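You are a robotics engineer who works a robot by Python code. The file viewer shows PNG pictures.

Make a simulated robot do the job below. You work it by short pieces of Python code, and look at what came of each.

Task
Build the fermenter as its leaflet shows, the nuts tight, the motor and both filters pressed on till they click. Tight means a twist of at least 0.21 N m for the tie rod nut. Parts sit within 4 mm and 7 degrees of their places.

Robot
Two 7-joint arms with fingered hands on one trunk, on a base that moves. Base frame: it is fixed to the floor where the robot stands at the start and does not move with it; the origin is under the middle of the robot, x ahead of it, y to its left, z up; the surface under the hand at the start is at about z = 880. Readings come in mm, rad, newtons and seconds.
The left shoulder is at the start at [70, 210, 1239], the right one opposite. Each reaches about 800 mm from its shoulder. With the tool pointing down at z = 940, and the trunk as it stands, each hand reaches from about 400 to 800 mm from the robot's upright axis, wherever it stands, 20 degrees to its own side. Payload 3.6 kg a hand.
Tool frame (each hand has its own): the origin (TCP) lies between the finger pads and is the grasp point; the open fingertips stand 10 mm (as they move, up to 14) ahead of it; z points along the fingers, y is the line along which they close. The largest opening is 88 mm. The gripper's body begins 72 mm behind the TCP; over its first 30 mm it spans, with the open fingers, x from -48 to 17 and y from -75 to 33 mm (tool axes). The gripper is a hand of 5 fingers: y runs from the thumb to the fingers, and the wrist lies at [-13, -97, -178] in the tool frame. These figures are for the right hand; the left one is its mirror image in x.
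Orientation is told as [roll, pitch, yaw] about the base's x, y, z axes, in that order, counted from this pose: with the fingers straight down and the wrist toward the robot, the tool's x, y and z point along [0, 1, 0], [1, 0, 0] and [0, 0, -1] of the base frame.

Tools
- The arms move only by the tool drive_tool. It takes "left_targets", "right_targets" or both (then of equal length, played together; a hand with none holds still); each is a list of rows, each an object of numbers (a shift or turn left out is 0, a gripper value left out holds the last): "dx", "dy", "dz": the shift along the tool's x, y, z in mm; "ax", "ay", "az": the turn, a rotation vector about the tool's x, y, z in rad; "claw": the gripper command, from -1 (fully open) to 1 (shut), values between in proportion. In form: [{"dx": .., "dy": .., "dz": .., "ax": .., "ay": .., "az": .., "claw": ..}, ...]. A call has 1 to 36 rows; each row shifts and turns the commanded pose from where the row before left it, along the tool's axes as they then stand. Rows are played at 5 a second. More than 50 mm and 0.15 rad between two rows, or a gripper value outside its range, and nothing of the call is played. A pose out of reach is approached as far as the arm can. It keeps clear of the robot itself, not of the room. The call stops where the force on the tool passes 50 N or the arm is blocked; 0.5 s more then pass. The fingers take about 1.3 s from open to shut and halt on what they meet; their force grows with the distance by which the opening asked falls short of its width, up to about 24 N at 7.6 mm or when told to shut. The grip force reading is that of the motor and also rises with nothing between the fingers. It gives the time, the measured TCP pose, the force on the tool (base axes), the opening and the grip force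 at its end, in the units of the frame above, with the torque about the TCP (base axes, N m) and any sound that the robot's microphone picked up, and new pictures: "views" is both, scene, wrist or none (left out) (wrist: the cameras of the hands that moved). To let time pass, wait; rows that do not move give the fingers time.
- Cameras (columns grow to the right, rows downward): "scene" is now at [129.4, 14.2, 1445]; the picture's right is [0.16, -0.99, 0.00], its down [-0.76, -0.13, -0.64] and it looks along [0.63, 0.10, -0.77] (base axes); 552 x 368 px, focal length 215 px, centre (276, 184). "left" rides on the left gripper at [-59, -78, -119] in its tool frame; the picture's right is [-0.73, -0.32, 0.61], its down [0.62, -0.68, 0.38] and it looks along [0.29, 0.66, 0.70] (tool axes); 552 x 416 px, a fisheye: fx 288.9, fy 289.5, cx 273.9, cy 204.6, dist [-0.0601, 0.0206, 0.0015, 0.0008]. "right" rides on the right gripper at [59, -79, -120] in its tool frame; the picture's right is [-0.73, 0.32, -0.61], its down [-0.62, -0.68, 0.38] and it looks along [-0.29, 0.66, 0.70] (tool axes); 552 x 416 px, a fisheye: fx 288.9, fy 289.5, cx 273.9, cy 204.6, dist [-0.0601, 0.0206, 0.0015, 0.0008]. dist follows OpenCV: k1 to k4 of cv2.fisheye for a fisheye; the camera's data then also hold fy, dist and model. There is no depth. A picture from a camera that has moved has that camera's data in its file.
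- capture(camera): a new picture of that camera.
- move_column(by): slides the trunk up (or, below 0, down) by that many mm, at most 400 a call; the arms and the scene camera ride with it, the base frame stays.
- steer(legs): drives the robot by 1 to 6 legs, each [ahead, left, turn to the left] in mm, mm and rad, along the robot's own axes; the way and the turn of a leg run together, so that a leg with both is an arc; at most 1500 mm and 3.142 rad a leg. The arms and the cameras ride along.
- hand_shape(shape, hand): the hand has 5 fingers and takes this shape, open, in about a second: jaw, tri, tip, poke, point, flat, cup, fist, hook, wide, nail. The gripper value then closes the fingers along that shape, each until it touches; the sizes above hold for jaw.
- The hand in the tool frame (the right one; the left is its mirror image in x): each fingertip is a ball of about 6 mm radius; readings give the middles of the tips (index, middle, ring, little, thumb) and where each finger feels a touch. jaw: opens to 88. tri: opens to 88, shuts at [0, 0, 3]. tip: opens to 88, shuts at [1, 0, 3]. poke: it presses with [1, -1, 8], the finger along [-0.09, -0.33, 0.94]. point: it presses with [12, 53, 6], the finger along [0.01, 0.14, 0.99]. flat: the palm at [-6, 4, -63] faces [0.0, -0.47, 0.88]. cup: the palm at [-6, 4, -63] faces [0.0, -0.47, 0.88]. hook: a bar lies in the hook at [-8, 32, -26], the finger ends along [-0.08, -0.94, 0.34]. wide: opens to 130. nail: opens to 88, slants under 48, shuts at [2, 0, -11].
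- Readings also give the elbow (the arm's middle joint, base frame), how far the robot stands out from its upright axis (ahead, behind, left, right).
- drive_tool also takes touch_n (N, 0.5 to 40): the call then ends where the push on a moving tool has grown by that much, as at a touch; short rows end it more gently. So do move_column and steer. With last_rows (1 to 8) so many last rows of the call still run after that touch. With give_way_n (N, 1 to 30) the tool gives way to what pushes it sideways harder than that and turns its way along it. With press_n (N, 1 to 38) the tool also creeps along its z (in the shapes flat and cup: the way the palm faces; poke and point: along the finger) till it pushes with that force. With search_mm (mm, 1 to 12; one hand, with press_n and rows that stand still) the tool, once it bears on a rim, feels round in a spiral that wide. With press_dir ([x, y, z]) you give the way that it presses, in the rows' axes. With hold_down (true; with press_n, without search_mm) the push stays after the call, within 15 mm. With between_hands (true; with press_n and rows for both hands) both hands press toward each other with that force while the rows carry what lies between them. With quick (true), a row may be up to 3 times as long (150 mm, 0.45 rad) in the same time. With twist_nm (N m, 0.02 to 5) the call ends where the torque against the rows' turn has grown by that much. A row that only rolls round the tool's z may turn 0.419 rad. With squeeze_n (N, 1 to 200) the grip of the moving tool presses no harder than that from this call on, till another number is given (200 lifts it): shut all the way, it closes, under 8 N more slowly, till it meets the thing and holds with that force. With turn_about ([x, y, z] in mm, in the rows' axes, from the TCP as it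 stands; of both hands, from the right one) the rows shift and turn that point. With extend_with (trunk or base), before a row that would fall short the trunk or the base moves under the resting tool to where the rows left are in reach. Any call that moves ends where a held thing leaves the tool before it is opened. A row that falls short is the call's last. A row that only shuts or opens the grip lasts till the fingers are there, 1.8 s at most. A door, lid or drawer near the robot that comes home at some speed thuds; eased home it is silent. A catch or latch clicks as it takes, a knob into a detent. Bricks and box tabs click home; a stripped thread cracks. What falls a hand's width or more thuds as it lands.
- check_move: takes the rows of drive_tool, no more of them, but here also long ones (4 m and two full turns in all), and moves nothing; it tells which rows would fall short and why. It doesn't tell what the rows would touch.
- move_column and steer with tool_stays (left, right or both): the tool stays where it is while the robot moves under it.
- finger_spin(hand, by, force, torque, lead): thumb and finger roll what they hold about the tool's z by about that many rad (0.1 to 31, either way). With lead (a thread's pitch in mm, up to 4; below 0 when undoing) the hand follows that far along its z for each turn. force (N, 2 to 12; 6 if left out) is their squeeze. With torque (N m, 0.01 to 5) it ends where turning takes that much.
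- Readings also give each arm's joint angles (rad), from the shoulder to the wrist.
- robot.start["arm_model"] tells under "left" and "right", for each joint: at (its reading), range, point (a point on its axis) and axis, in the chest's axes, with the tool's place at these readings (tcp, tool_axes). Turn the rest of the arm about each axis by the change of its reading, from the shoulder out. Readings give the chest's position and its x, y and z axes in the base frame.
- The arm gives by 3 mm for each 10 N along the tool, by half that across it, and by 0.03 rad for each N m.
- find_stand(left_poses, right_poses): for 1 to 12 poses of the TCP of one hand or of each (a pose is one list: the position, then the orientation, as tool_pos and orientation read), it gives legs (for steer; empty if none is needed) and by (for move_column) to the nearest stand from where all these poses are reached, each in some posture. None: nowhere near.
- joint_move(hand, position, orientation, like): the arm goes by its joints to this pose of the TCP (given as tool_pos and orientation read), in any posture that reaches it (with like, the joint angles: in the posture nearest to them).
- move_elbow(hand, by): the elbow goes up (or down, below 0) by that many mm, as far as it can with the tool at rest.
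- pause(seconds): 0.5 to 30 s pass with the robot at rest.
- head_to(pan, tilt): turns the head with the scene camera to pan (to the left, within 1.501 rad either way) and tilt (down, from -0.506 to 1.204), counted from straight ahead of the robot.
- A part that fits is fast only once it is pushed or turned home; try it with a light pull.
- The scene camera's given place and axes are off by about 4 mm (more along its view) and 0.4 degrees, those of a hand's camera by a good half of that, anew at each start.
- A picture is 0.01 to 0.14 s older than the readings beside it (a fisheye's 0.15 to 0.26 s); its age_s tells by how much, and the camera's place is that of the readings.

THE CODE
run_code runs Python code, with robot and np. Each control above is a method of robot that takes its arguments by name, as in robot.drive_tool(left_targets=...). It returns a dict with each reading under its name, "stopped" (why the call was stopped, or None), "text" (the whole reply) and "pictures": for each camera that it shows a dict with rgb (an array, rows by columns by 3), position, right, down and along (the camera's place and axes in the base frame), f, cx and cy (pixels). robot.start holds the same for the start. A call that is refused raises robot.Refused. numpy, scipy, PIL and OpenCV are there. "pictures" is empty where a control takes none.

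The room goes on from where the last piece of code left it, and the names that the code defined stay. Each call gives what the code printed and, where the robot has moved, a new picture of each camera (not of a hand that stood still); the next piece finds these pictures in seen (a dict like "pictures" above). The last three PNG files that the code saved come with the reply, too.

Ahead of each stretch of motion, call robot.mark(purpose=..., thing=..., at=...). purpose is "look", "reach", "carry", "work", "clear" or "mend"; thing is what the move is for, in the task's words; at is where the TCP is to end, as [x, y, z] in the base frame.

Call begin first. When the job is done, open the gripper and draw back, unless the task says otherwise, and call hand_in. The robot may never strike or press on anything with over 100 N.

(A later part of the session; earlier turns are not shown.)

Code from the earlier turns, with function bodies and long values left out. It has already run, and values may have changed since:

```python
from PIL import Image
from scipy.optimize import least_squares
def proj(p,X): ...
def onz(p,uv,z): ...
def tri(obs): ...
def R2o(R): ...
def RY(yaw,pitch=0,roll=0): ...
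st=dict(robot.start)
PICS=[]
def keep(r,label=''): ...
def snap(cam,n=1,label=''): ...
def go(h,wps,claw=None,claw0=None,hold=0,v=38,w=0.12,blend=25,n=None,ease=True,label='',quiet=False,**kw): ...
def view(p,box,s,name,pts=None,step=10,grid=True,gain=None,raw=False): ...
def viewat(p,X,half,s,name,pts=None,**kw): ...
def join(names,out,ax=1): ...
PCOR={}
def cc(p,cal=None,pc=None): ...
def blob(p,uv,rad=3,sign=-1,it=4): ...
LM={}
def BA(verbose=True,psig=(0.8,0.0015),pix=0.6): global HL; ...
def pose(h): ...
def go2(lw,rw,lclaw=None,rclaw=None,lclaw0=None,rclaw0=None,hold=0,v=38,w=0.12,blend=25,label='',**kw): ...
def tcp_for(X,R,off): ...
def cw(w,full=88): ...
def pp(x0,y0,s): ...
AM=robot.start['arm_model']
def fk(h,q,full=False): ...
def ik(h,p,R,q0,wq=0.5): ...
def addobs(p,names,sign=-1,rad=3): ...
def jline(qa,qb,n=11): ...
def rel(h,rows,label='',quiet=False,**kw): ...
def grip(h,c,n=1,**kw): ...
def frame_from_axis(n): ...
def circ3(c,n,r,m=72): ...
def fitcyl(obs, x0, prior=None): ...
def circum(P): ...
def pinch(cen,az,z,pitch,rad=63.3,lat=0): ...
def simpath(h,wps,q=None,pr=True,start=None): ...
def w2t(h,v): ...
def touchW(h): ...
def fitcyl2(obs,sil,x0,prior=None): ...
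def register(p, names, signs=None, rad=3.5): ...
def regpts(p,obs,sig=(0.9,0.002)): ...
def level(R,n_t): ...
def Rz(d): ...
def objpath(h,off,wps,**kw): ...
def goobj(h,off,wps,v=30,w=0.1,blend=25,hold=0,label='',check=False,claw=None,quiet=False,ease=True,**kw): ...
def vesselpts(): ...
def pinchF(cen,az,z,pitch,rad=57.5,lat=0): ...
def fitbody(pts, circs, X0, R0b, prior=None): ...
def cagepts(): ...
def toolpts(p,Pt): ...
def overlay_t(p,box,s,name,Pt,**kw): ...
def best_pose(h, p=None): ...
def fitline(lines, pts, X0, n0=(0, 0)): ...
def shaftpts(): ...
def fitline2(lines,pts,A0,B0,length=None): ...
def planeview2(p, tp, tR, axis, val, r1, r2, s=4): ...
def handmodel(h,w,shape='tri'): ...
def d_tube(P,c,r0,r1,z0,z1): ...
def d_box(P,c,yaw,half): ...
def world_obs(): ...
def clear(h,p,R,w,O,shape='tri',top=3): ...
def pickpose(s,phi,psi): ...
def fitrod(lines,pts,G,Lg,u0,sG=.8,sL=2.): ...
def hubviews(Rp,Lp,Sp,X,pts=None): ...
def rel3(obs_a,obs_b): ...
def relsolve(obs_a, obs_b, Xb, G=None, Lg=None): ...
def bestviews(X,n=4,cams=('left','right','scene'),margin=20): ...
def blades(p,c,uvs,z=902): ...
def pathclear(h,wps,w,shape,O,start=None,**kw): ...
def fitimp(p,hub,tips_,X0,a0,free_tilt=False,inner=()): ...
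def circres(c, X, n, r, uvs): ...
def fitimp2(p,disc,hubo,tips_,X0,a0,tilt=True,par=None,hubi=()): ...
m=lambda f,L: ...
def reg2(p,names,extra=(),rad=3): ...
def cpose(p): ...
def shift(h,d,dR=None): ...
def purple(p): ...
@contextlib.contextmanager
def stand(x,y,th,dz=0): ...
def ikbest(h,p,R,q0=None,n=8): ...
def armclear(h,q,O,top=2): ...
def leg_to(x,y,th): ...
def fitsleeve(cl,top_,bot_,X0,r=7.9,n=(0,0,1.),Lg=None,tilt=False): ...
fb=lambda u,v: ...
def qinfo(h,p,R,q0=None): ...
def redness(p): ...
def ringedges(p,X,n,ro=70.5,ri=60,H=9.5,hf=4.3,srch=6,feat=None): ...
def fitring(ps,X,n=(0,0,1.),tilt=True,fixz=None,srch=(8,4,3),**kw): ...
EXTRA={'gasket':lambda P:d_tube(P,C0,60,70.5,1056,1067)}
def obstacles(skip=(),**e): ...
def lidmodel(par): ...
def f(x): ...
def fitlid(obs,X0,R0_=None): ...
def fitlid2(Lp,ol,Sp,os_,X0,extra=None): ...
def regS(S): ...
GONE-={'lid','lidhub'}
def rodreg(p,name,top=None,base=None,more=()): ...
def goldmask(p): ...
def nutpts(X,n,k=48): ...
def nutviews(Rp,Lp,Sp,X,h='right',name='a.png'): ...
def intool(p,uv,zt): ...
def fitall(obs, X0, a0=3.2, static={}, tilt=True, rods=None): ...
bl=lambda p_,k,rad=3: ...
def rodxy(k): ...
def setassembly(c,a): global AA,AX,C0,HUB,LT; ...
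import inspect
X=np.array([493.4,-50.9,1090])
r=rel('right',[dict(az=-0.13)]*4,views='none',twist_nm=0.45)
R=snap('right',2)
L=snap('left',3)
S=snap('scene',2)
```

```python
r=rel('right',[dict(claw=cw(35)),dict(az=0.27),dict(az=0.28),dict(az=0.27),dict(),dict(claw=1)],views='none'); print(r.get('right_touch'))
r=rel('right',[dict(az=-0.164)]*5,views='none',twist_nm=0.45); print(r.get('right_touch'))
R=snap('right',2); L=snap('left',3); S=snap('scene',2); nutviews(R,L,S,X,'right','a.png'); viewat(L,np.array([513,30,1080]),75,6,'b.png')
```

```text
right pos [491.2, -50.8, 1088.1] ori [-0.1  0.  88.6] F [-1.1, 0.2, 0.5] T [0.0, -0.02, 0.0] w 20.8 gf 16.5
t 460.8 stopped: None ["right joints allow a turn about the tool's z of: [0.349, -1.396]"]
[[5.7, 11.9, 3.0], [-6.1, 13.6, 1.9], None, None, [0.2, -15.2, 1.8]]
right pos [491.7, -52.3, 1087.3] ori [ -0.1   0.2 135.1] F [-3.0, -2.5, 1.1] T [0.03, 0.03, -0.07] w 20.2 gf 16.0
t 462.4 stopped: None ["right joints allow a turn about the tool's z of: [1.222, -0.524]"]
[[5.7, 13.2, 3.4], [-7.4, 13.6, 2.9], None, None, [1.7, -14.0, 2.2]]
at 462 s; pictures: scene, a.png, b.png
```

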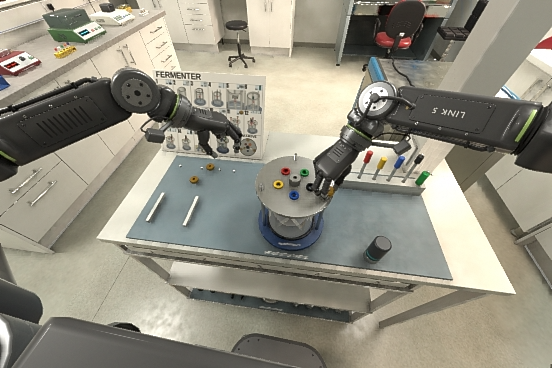

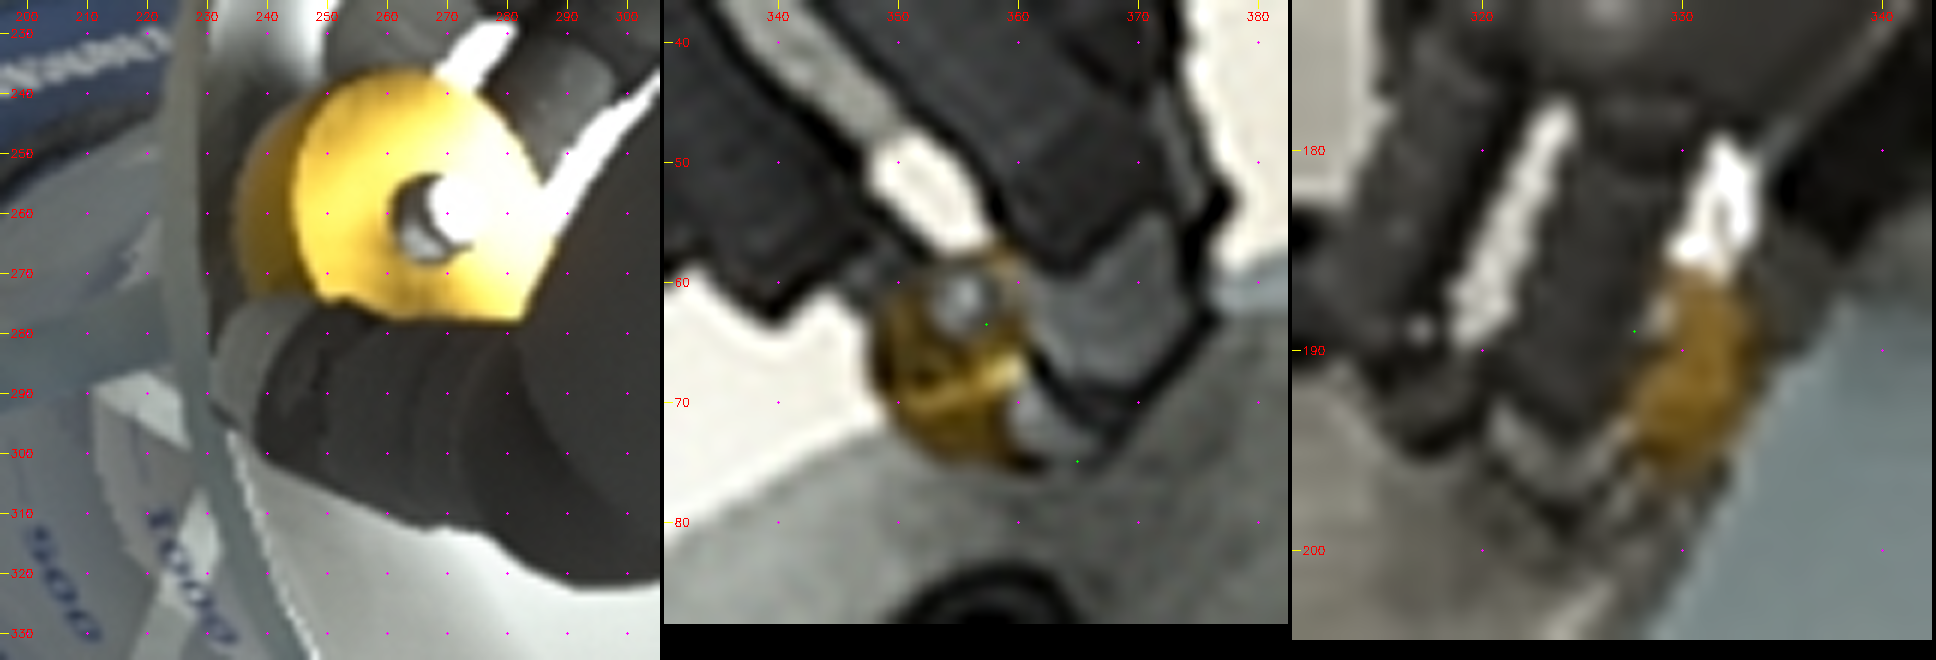

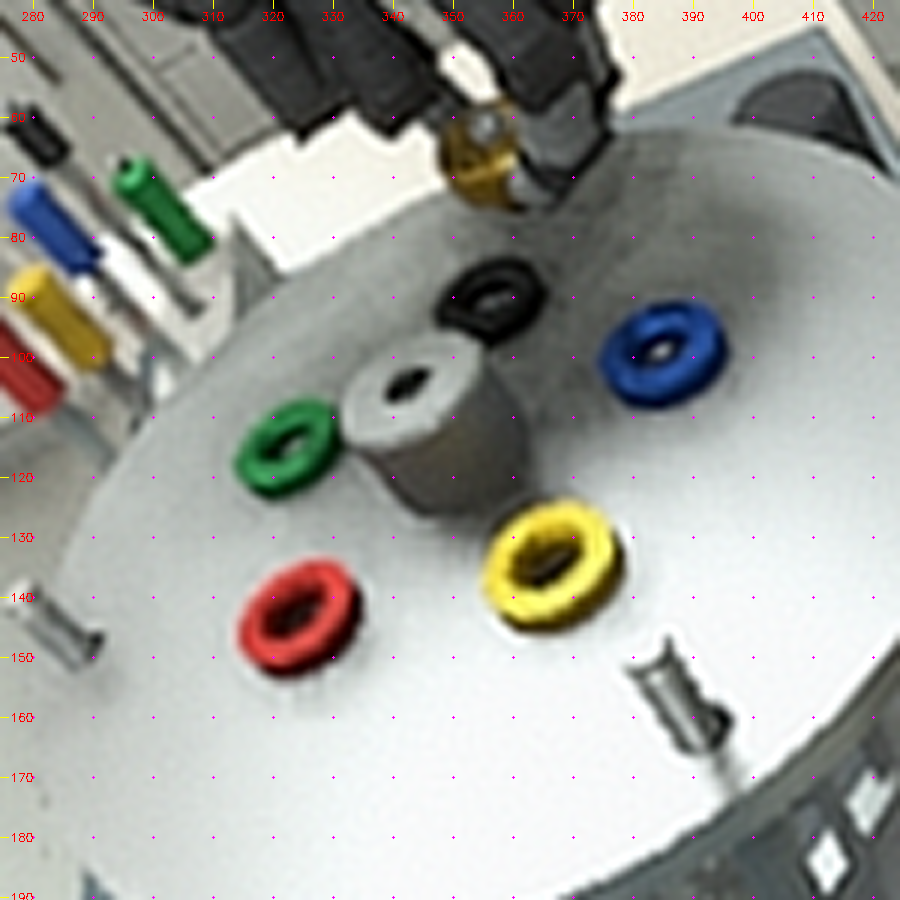

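```python
viewat(L,np.array([476.6,103.9,1085]),22,20,'a1.png',np.array([[476.6,103.9,1093.6],[476.6,103.9,1075],[476.6,103.9,1081]]))
viewat(L,np.array([595.8,38.1,1085]),22,20,'a2.png',np.array([[595.8,38.1,1093.6],[595.8,38.1,1075],[595.8,38.1,1081]]))
join(['a1.png','a2.png'],'a.png')
viewat(S,np.array([513,30,1080]),48,10,'b.png')
print([(p['id'],p['cam'],p['label']) for p in PICS[-45:]])
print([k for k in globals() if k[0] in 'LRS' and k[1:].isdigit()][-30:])
```

```text
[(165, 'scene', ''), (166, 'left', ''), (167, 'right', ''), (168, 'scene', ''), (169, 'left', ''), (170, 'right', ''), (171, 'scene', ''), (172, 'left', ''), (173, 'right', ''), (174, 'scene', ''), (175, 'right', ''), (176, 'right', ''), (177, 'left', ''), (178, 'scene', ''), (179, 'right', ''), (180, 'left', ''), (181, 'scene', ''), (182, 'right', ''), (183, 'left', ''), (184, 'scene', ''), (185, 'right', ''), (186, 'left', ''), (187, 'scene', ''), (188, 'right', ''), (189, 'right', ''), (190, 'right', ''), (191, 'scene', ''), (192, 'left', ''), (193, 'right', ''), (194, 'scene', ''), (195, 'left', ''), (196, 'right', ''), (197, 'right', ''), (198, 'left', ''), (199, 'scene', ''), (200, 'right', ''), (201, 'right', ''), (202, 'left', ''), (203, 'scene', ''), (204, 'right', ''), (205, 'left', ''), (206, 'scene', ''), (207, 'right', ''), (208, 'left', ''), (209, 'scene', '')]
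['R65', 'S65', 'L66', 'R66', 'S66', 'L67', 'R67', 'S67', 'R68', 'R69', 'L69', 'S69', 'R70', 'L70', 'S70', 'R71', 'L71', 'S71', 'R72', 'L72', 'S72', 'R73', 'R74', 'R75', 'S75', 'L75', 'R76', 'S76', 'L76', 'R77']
at 462 s; pictures: a.png, b.png
```

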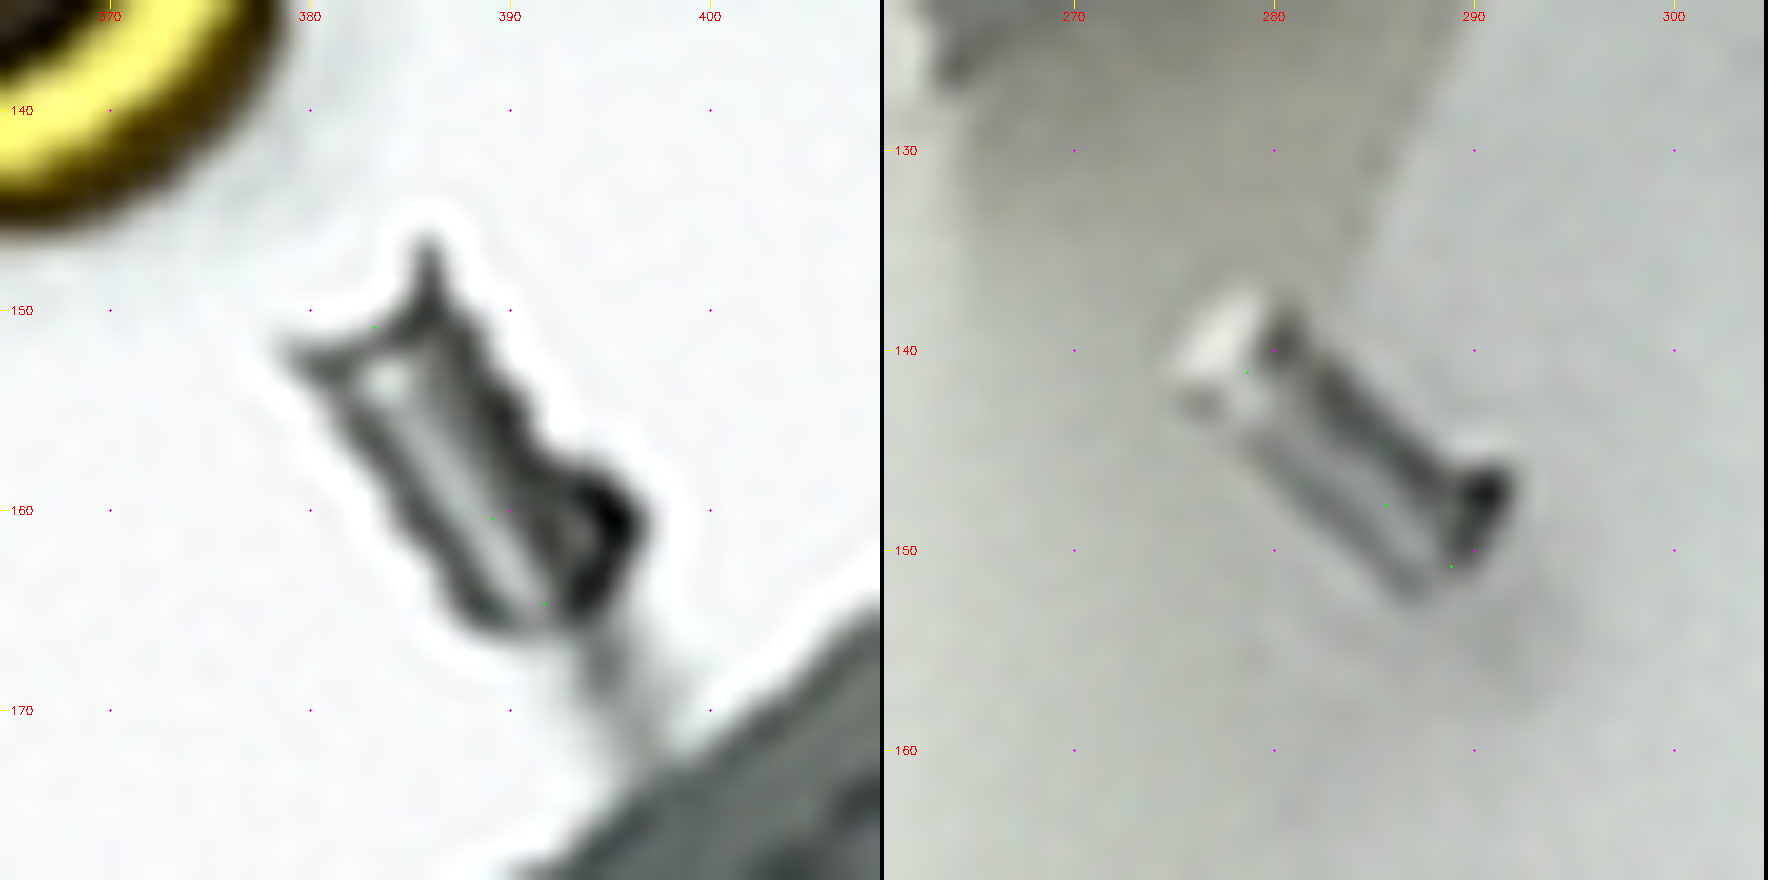

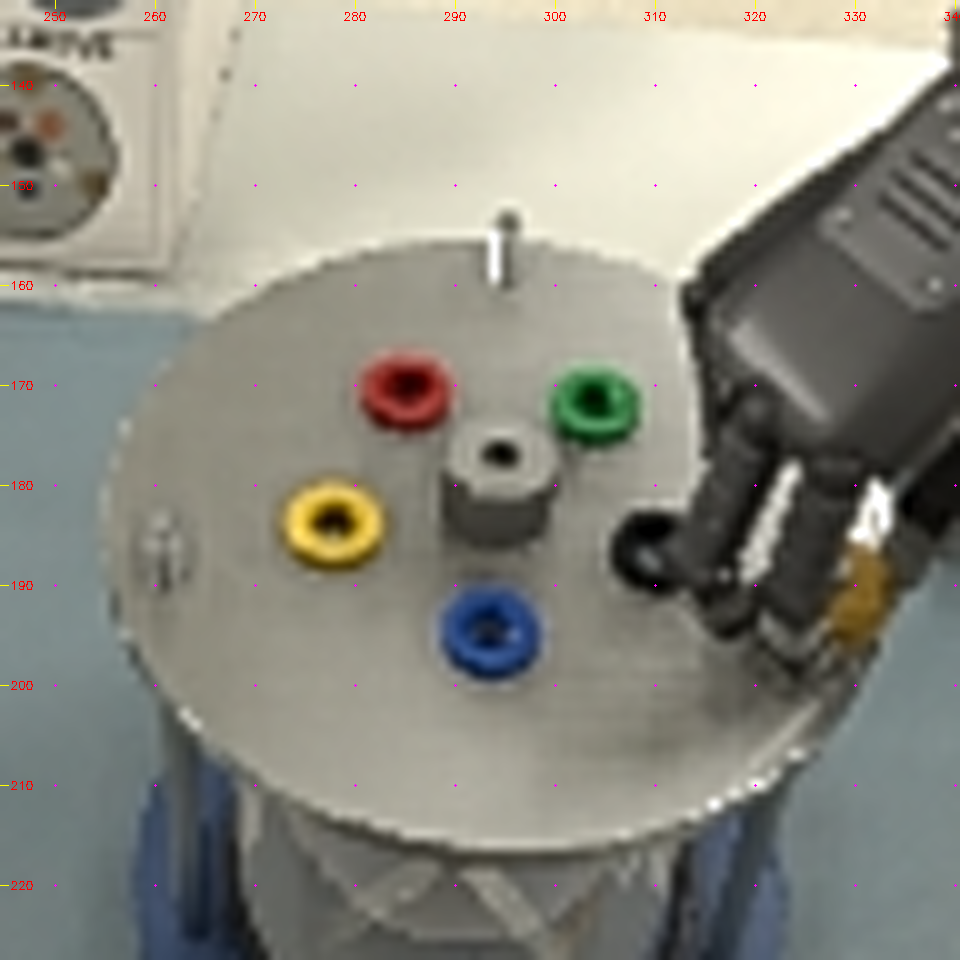

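```python
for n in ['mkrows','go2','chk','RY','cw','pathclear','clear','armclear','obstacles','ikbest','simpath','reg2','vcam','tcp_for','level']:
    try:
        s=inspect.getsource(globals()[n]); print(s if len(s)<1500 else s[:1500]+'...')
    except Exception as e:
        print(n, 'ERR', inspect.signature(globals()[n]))
for k in ['R65','R66','R67','R68','R69','R70','R71','R72','R73']:
    p=globals()[k]; print(k,p['id'],p['tp'],np.degrees(R2o(p['tR'])).round(1),cpose(p)[0].round(1))
```

```text
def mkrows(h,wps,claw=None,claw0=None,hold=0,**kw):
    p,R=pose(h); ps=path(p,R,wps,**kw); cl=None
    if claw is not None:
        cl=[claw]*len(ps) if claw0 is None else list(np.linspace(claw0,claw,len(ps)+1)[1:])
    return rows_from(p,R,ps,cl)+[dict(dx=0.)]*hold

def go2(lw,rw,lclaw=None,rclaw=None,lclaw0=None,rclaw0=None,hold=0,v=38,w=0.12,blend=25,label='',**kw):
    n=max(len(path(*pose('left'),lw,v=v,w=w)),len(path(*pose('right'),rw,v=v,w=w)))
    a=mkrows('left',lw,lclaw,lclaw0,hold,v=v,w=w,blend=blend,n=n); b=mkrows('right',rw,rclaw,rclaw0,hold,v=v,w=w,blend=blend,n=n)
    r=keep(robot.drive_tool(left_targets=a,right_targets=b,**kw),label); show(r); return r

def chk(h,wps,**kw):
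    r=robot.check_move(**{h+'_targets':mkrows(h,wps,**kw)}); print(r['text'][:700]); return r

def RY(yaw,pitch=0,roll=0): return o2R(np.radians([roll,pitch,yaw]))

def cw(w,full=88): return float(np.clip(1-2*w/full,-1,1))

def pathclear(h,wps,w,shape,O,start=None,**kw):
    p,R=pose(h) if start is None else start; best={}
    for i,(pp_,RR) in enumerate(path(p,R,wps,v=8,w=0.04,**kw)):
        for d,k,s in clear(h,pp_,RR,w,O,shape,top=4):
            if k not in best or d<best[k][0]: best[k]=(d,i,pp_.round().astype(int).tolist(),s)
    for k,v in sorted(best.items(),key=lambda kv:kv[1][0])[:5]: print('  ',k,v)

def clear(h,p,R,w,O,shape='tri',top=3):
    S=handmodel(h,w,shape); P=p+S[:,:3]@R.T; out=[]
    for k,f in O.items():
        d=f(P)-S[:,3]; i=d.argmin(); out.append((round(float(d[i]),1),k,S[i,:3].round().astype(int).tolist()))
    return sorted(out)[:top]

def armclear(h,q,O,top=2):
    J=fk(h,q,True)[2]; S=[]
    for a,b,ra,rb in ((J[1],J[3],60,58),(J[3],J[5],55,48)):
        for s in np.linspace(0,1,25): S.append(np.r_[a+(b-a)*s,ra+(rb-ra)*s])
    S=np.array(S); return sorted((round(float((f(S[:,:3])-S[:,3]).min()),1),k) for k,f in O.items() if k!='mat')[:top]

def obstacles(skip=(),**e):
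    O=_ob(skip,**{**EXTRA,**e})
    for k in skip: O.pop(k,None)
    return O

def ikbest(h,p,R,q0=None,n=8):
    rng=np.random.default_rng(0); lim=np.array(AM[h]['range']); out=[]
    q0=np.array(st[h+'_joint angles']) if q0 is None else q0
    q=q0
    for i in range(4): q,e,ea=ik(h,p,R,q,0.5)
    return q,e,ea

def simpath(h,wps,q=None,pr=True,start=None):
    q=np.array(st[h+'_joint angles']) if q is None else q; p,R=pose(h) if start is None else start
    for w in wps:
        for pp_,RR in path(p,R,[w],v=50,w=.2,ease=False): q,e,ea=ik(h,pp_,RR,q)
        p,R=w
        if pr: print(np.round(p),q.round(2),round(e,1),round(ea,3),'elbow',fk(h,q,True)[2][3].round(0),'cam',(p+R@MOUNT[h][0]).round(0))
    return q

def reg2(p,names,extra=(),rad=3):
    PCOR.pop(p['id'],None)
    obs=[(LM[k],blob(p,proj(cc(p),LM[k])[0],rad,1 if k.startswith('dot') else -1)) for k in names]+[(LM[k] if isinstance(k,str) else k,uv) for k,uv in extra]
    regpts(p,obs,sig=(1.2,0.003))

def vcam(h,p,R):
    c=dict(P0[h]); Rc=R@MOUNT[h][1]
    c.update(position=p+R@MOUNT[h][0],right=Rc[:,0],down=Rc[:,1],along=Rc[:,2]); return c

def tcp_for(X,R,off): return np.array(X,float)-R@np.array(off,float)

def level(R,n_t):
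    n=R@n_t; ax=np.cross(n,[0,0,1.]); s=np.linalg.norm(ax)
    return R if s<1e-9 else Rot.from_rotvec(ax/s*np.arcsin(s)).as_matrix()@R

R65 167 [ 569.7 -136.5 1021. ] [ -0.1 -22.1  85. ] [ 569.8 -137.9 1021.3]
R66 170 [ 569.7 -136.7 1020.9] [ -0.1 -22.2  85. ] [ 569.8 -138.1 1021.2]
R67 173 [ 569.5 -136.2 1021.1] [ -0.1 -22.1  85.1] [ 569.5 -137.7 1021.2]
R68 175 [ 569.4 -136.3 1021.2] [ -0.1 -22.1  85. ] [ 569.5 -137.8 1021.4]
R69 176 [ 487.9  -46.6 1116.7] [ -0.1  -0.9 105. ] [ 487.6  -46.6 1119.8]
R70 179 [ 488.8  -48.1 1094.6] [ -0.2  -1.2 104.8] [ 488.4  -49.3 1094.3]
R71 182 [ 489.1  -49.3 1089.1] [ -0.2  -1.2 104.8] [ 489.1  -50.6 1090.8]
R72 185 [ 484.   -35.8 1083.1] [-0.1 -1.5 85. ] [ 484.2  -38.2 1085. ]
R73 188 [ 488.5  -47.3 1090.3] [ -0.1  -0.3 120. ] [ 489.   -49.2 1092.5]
at 462 s; pictures: none, as the robot has not moved
```

```python
print(GONE, list(EXTRA))
for nm in ['nut3','nut2']:
    for yaw in (-45,-30,-15):
        p=np.r_[LM[nm][:2],904.5]; print(nm,yaw,end=' '); simpath('left',[(p,RY(yaw))])
for nm in ['rod far top','rod left top']:
    for yaw in (-60,-45,-30):
        p=np.r_[LM[nm][:2],1092]; print(nm,yaw,end=' '); simpath('left',[(p,RY(yaw))])
print(np.array(AM['left']['range']).round(2).tolist())
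S=snap('scene',3)
viewat(S,np.array([640,375,900]),30,14,'a.png',np.array([LM['nut2'],LM['nut3'],LM['dot1'],LM['dot2'],LM['dot3']]))
```

```text
{'nut1', 'teal'} ['gasket', 'lid', 'lidhub', 'ports']
nut3 -45 [606. 392. 904.] [ 1.09  0.98 -1.42  1.04  2.07 -0.81 -1.08] 0.0 0.0 elbow [ 273.  450. 1186.] cam [ 509.  405. 1024.]
nut3 -30 [606. 392. 904.] [ 1.11  1.05 -1.51  1.22  1.87 -0.6  -0.63] 0.0 0.0 elbow [ 259.  463. 1196.] cam [ 509.  380. 1024.]
nut3 -15 [606. 392. 904.] [ 1.16  1.09 -1.6   1.35  1.47 -0.5  -0.  ] 0.0 0.0 elbow [ 253.  469. 1205.] cam [ 515.  355. 1024.]
nut2 -45 [678. 360. 904.] [ 1.16  0.62 -1.34  0.51  2.06 -0.96 -1.23] 0.0 0.0 elbow [ 348.  367. 1172.] cam [ 580.  374. 1024.]
nut2 -30 [678. 360. 904.] [ 1.15  0.76 -1.43  0.83  1.89 -0.71 -0.74] 0.0 0.0 elbow [ 324.  402. 1177.] cam [ 580.  348. 1024.]
nut2 -15 [678. 360. 904.] [ 1.19  0.82 -1.55  1.01  1.58 -0.57 -0.15] 0.0 0.0 elbow [ 315.  416. 1187.] cam [ 586.  323. 1024.]
rod far top -60 [ 596.   38. 1092.] [ 1.53  0.58 -1.52  1.59  1.58 -0.95 -0.07] 0.0 0.0 elbow [ 375.  356. 1263.] cam [ 505.   77. 1212.]
rod far top -45 [ 596.   38. 1092.] [ 1.54  0.59 -1.54  1.69  1.34 -0.98  0.36] 0.0 0.0 elbow [ 373.  359. 1265.] cam [ 499.   52. 1212.]
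rod far top -30 [ 596.   38. 1092.] [ 1.53  0.57 -1.53  1.75  1.13 -1.09  0.74] 0.0 0.0 elbow [ 376.  353. 1263.] cam [ 498.   26. 1212.]
rod left top -60 [ 477.  104. 1092.] [ 1.5   0.98 -1.49  2.16  1.47 -0.97  0.13] 0.0 0.0 elbow [ 295.  449. 1260.] cam [ 386.  142. 1212.]
rod left top -45 [ 477.  104. 1092.] [ 1.48  0.97 -1.48  2.24  1.23 -1.04  0.54] 0.0 0.0 elbow [ 297.  448. 1258.] cam [ 379.  118. 1212.]
rod left top -30 [ 477.  104. 1092.] [ 1.46  0.93 -1.46  2.3   1.05 -1.2   0.9 ] 0.0 0.0 elbow [ 306.  440. 1253.] cam [ 379.   92. 1212.]
[[-1.15, 2.97], [-0.4, 2.57], [-2.57, 2.57], [0.03, 2.51], [-2.86, 2.86], [-1.41, 1.41], [-3.0, 3.0]]
at 462 s; pictures: a.png
```

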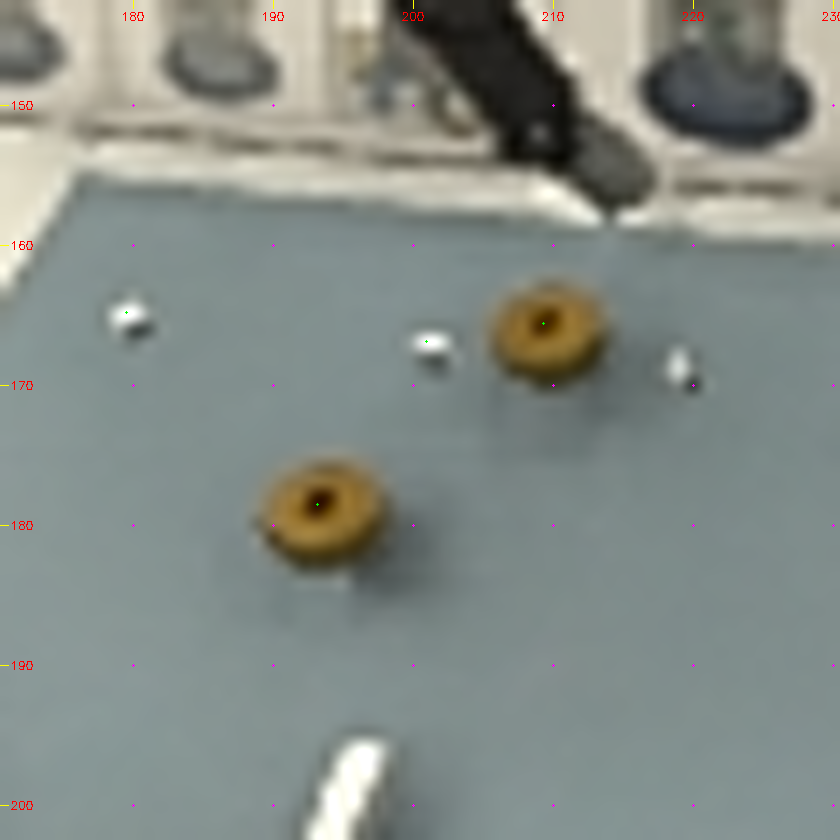

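```python
robot.mark(purpose='clear',thing='tie rod nut',at=[492,-56,1122])
r=rel('right',[dict(claw=cw(37))],views='none',quiet=True)
r=keep(robot.hand_shape(shape='tip',hand='left'))
robot.mark(purpose='reach',thing='tie rod nut',at=[606,391.5,935])
pr,Rr=pose('right')
r=go2([(np.array([590,370,1010.]),RY(-38)),(np.array([606,391.5,937.]),RY(-35))],[(pr+[0,0,20],Rr),(pr+[0,-3,36],Rr)],lclaw=cw(44),lclaw0=-1,hold=1,views='none')
L=snap('left',3); S=snap('scene',3); L80=L
viewat(L,LM['nut3'],60,8,'a.png',np.array([LM['nut3']]))
print(cpose(L)[0], proj(cc(L),LM['nut3']))
```

```text
left pos [605.4, 388.2, 937.4] ori [  0.    0.1 -35.1] F [0.9, -0.3, -0.1] T [0.01, 0.01, -0.03] w 43.2 gf 0.2
right pos [491.4, -54.6, 1122.9] ori [  0.    0.2 135.1] F [-0.4, -0.2, 0.0] T [0.01, 0.0, -0.02] w 36.7 gf 0.0
t 468.3 stopped: None ["left joints allow a turn about the tool's z of: [0.698, -0.175]", "right joints allow a turn about the tool's z of: [1.222, -0.349]"]
[605.03 390.03 936.59] [[306.89 268.36]]
at 468 s; pictures: scene, right, left, a.png
```

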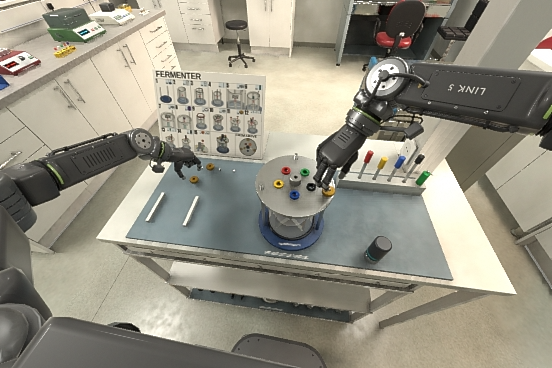

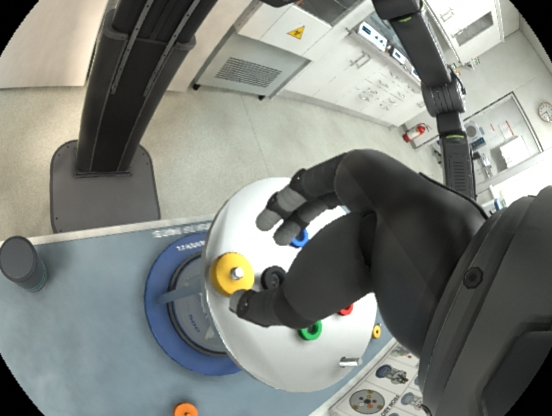

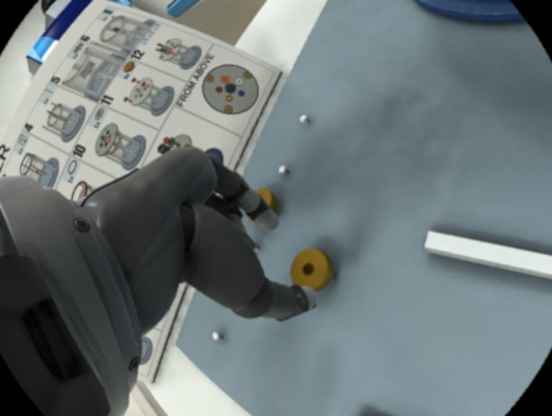

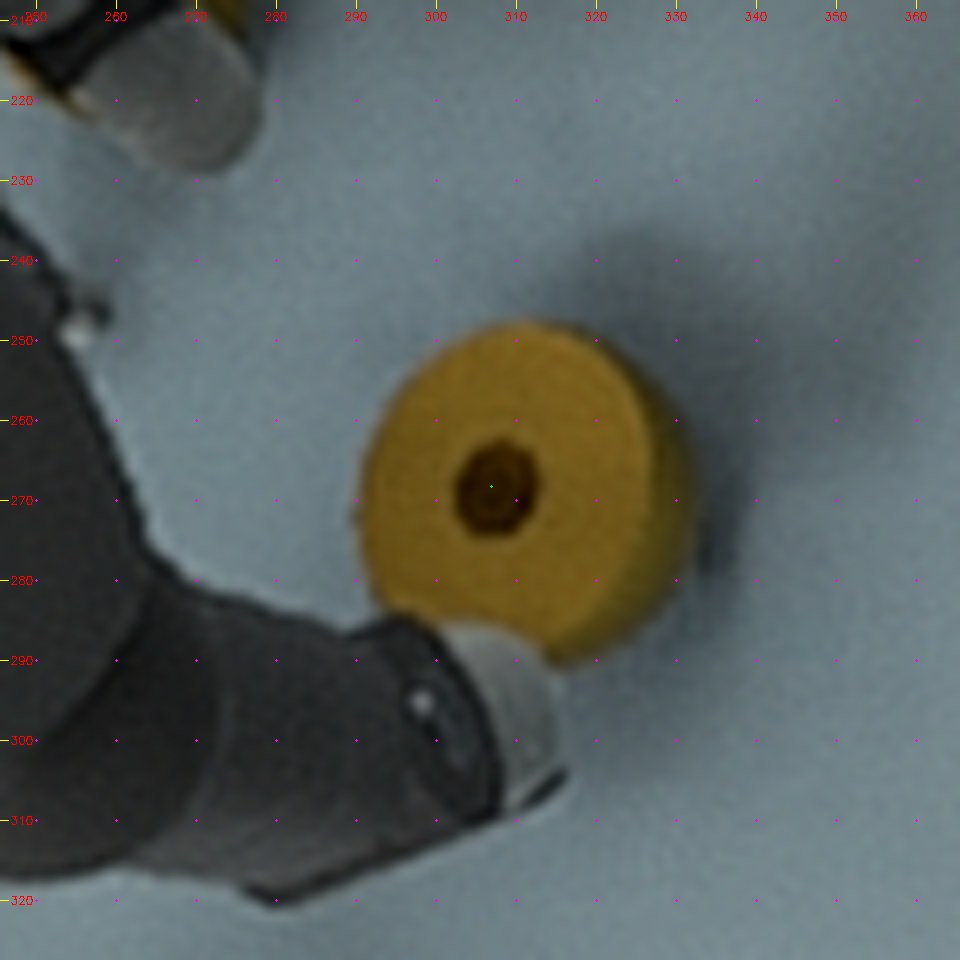

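```python
print(st['left_fingertips'])
pc,Rc=cpose(L); N=onz(cc(L),(307.6,268.5),905.2); print(N)
tips=np.array(st['left_fingertips']); mid=(tips[0]+tips[4])/2; print(mid)
tgt=tcp_for(N-[0,0,4.3],Rc,[-1.0,0,3.5]); d=tgt-pc; print(d)
robot.mark(purpose='reach',thing='tie rod nut',at=tgt.round().tolist())
r=go('left',[shift('left',[d[0],d[1],-12]),shift('left',d)],claw=cw(41),v=14,hold=1,views='none')
L=snap('left',2); print(cpose(L)[0]); view(L,(236,205,346,315),8,'a.png')
```

```text
[[-0.4, 28.3, 3.7], [6.8, -2.7, -40.0], [21.2, -5.7, -46.7], [29.6, -6.7, -52.0], [-0.2, -29.1, 3.0]]
[605.4 391.4 905.2]
[-0.3  -0.4   3.35]
[  0.95   2.18 -32.19]
left pos [605.1, 392.4, 906.3] ori [ -0.1   0.1 -35.1] F [-0.2, 1.2, 0.5] T [-0.02, 0.01, 0.05] w 39.9 gf 0.0
t 469.5 stopped: None ["left joints allow a turn about the tool's z of: [0.698, -0.175]"]
[607.08 393.65 906.02]
at 470 s; pictures: scene, left, a.png
```

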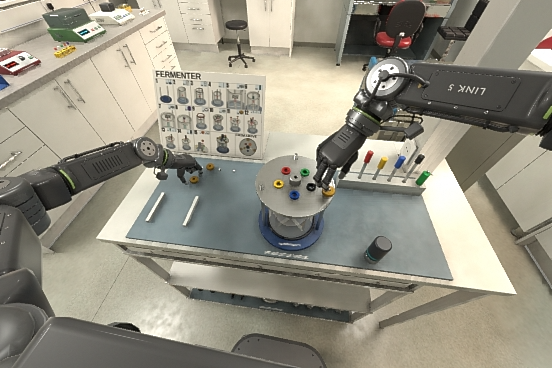

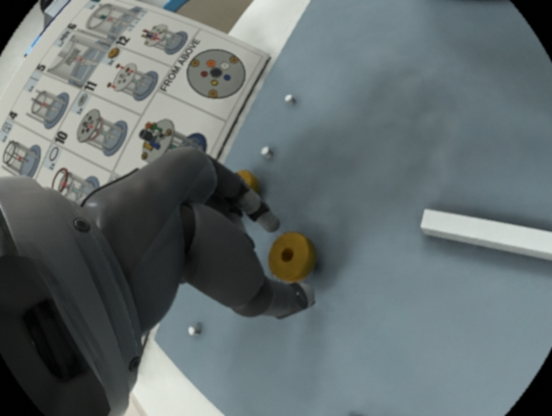

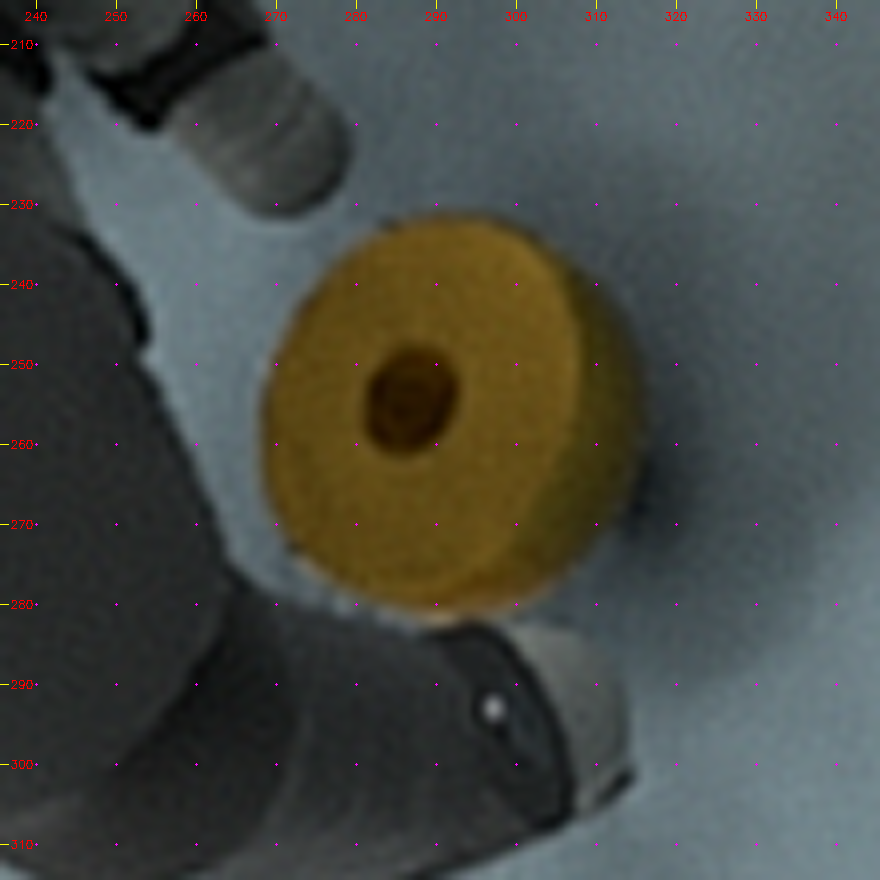

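```python
pc,Rc=cpose(L)
print(tri([(cc(L80),(307.6,268.5)),(cc(L),(287,254.5))]) if True else '')
for zt in (0,0.8,2): print(zt,intool(L,(287,254.5),zt))
tips=np.array(st['left_fingertips']); print(tips[[0,4]])
print(proj(cc(L),pc+tips[[0,4]]@Rc.T))
print(intool(L,(270.5,222.5),4),intool(L,(305,294),3.3))
```

```text
(array([613.99, 391.78, 892.27]), [[-0.2, 0.2], [0.2, -0.3]])
0 [-3.52 -2.3   0.  ]
0.8 [-3.17 -1.78  0.8 ]
2 [-2.63 -1.    2.  ]
[[  0.   26.6   4.6]
 [ -0.2 -27.    3.9]]
[[270.77 223.65]
 [302.73 295.64]]
[-0.43 26.96  4.  ] [ -2.06 -27.2    3.3 ]
at 470 s; pictures: none, as the robot has not moved
```

```python
def rimfit(p,uvs,rad,z0=0):
    def f(x): 
        P=np.array([intool(p,uv,x[2]) for uv in uvs]); return np.linalg.norm(P[:,:2]-x[:2],axis=1)-rad
    s=least_squares(f,[0,0,z0]); pc,Rc=cpose(p); print('tool',s.x.round(2),'rms',s.fun.std().round(2),'world',(pc+Rc@s.x).round(1)); return s.x
rimfit(L,[(268.2,257),(272,243),(281,233.6),(292,231.3),(302,234.5),(307.5,244),(307.8,253),(304,265),(296,275),(287,279),(277,276),(270.5,268)],14.4)
rimfit(L80,[(290.3,272),(293,260),(300,251.5),(310,247.8),(320,251),(326,260),(326.5,269),(323,280),(315,288)],14.4,30)
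```

```text
tool [-0.97  1.82  6.17] rms 0.37 world [608.  391.8 899.9]
tool [ 2.33  0.82 34.26] rms 0.25 world [607.  391.6 902.3]
at 470 s; pictures: none, as the robot has not moved
```

```python
S=snap('scene',4)
pc,Rc=cpose(L); TP=pc+tips[[0,4]]@Rc.T
viewat(S,LM['nut3'],16,28,'a1.png',np.vstack([TP,LM['nut3']]))
view(L,(250,80,310,170),10,'a2.png',np.array([LM['dot3']])); view(L80,(265,100,325,190),10,'a3.png',np.array([LM['dot3']]))
join(['a1.png','a2.png','a3.png'],'a.png')
for p in (L80,L):
    for k in ('dot1','dot3'):
        uv=proj(cc(p),LM[k])[0]; print(k,uv.round(1),np.round(blob(p,uv,4,1),1))
```

```text
dot1 [213.6 334.8] [214.7 335.5]
dot3 [302.  116.5] [302.4 117.6]
dot1 [187.3 328.7] [190.5 330.2]
dot3 [286.6  93.5] [287.6  97.1]
at 470 s; pictures: none, as the robot has not moved
```

```python
reg2(L80,['dot1','dot3'],[('nut3',(307.6,268.5))],rad=4); print(cpose(L80)[0])
PCOR.pop(L['id'],None)
regpts(L,[(LM['dot1'],(190.5,330.2)),(LM['dot3'],(287.6,97.1)),(LM['nut3'],(287,254.5))],sig=(2.5,0.002)); pc,Rc=cpose(L); print(pc, Rc.T@(LM['nut3']-pc))
viewat(S,LM['nut3'],16,24,'a.png',np.vstack([TP,LM['nut3']]))
```

```text
reg left [-0.46 -0.19 -0.6 ] [ 0.1  -0.02  0.08] res [-0.2 -0.3  0.  -0.2  0.1  0.4]
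[605.11 389.93 937.49]
reg left [-1.45 -1.82 -2.99] [0.06 0.01 0.08] res [-0.2 -0.4  0.3 -0.2 -0.1  0.4]
[606.38 392.87 909.73] [-1.34  0.47  4.57]
at 470 s; pictures: a.png
```

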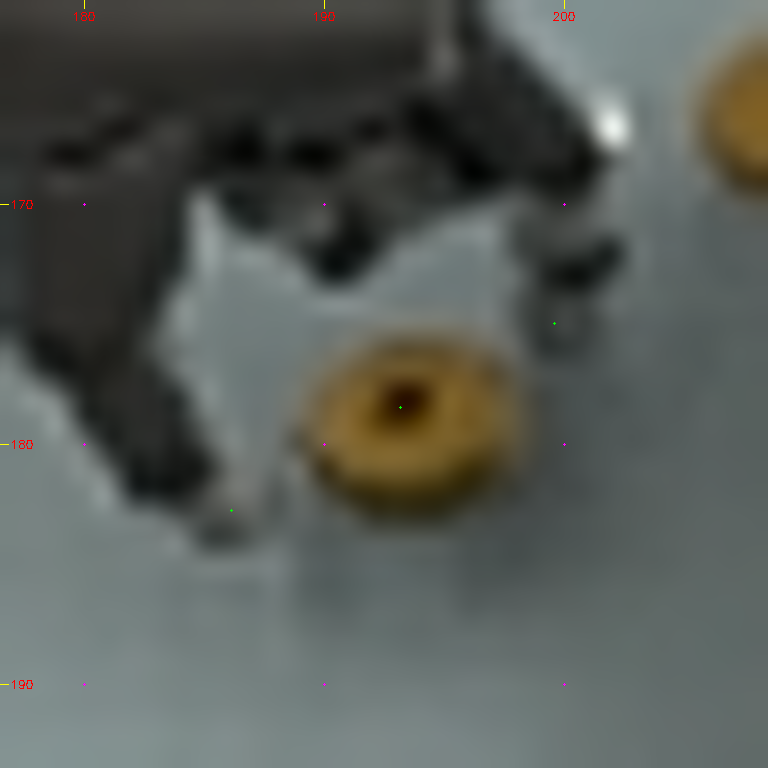

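```python
r=rel('left',[dict(dx=-0.4,dz=2.5,claw=cw(38)),dict(dz=2.0),dict(claw=1)],squeeze_n=8,views='none'); print(r['left_fingertips'],r.get('left_touch'))
L=snap('left',2); view(L,(236,205,346,315),8,'a.png')
```

```text
left pos [606.1, 393.8, 901.3] ori [  0.    0.1 -35.1] F [0.6, -0.3, 0.9] T [0.02, 0.0, 0.03] w 24.3 gf 7.8
t 471.4 stopped: None ["left joints allow a turn about the tool's z of: [0.698, -0.175]"]
[[-1.4, 17.4, 2.3], [7.0, -2.7, -43.0], [20.5, -5.5, -48.5], [29.8, -7.9, -54.1], [-0.3, -20.6, 2.7]] [[-1.3, 14.1, 3.3], None, None, None, [0.7, -14.8, 3.3]]
at 472 s; pictures: scene, left, a.png
```

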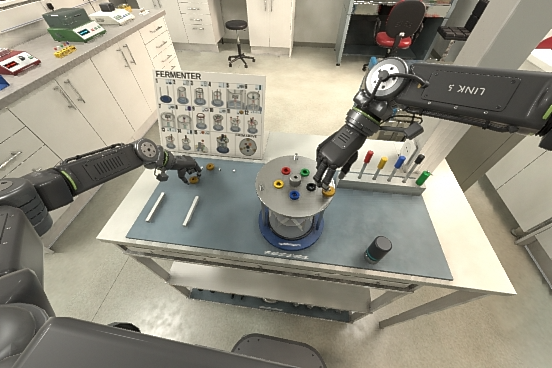

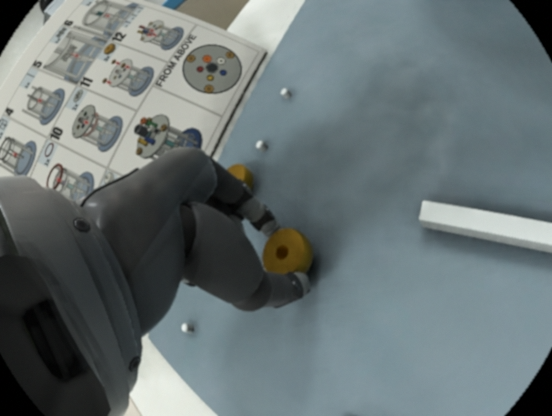

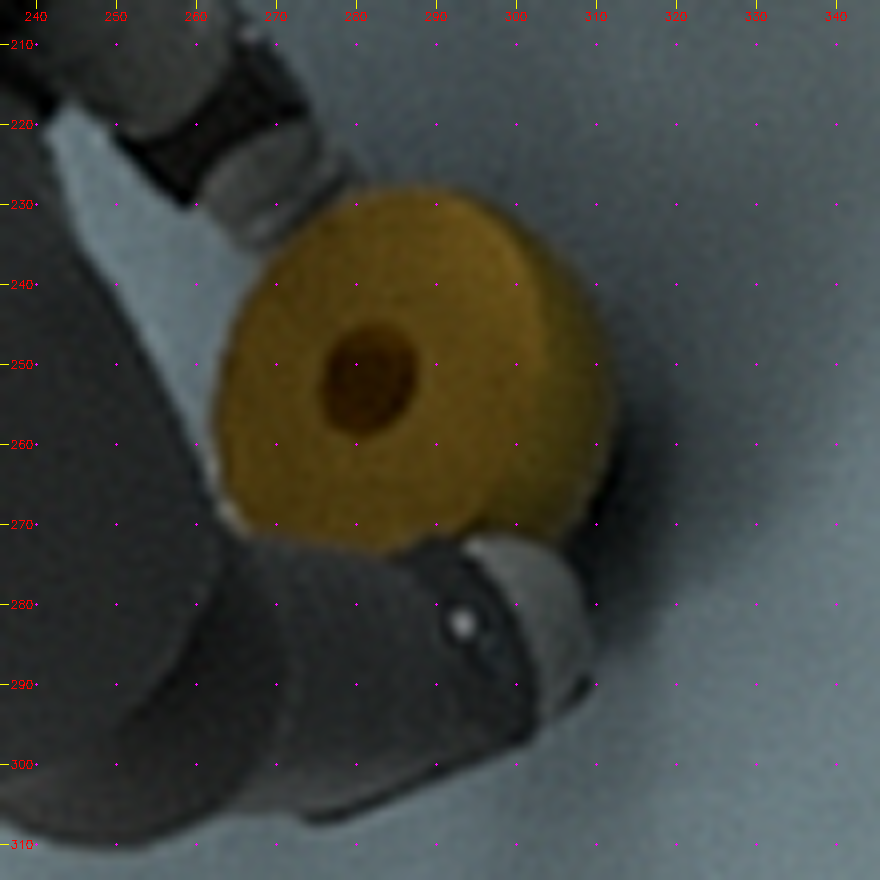

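```python
L81=L
regpts(L,[(LM['dot1'],blob(L,(187,328),4,1)),(LM['dot3'],blob(L,(285,93),4,1))],sig=(2.5,0.002)); pc,Rc=cpose(L); print(pc, intool(L,(281.7,251.8),0))
GONE.add('nut3')
T=LM['rod far top']
robot.mark(purpose='carry',thing='tie rod nut',at=[596,38,1096])
wps=[shift('left',[0,-3,40]),(np.array([603,270,1090.]),RY(-40)),(np.array([597,110,1135.]),RY(-45)),(np.array([T[0]+0.8,T[1]+0.8,1121.]),RY(-45))]
pathclear('left',wps,25,'tip',obstacles(['nut3','mat']))
r=go('left',wps,hold=1,views='none')
L=snap('left',3); R=snap('right',3); S=snap('scene',3)
view(L,(236,205,346,315),6,'a1.png',np.array([T])); viewat(R,T+[0,0,10],26,12,'a2.png',np.array([T])); viewat(S,T+[0,0,10],16,20,'a3.png',np.array([T])); join(['a1.png','a2.png','a3.png'],'a.png')
print(cpose(L)[0])
```

```text
reg left [-0.67 -0.37 -0.41] [ 0.   -0.    0.01] res [-0. -0.  0. -0.]
[605.76 393.97 902.71] [-1.21  1.34  0.  ]
   rod far top (22.1, 58, [597, 47, 1123], [-3, 18, 2])
   nut2 (31.4, 0, [606, 394, 905], [-5, 30, -10])
   ports (37.7, 60, [597, 39, 1121], [0, -18, 2])
   lid (38.0, 60, [597, 39, 1121], [0, -18, 2])
   gasket (46.1, 60, [597, 39, 1121], [0, -18, 2])
left pos [596.5, 41.0, 1121.2] ori [ -0.2   0.1 -44.7] F [0.1, -0.2, -1.1] T [0.0, -0.03, 0.0] w 22.8 gf 8.1
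t 476.1 stopped: None ["left joints allow a turn about the tool's z of: [1.222, -1.222]"]
[ 596.29   41.86 1121.32]
at 476 s; pictures: scene, left, a.png
```

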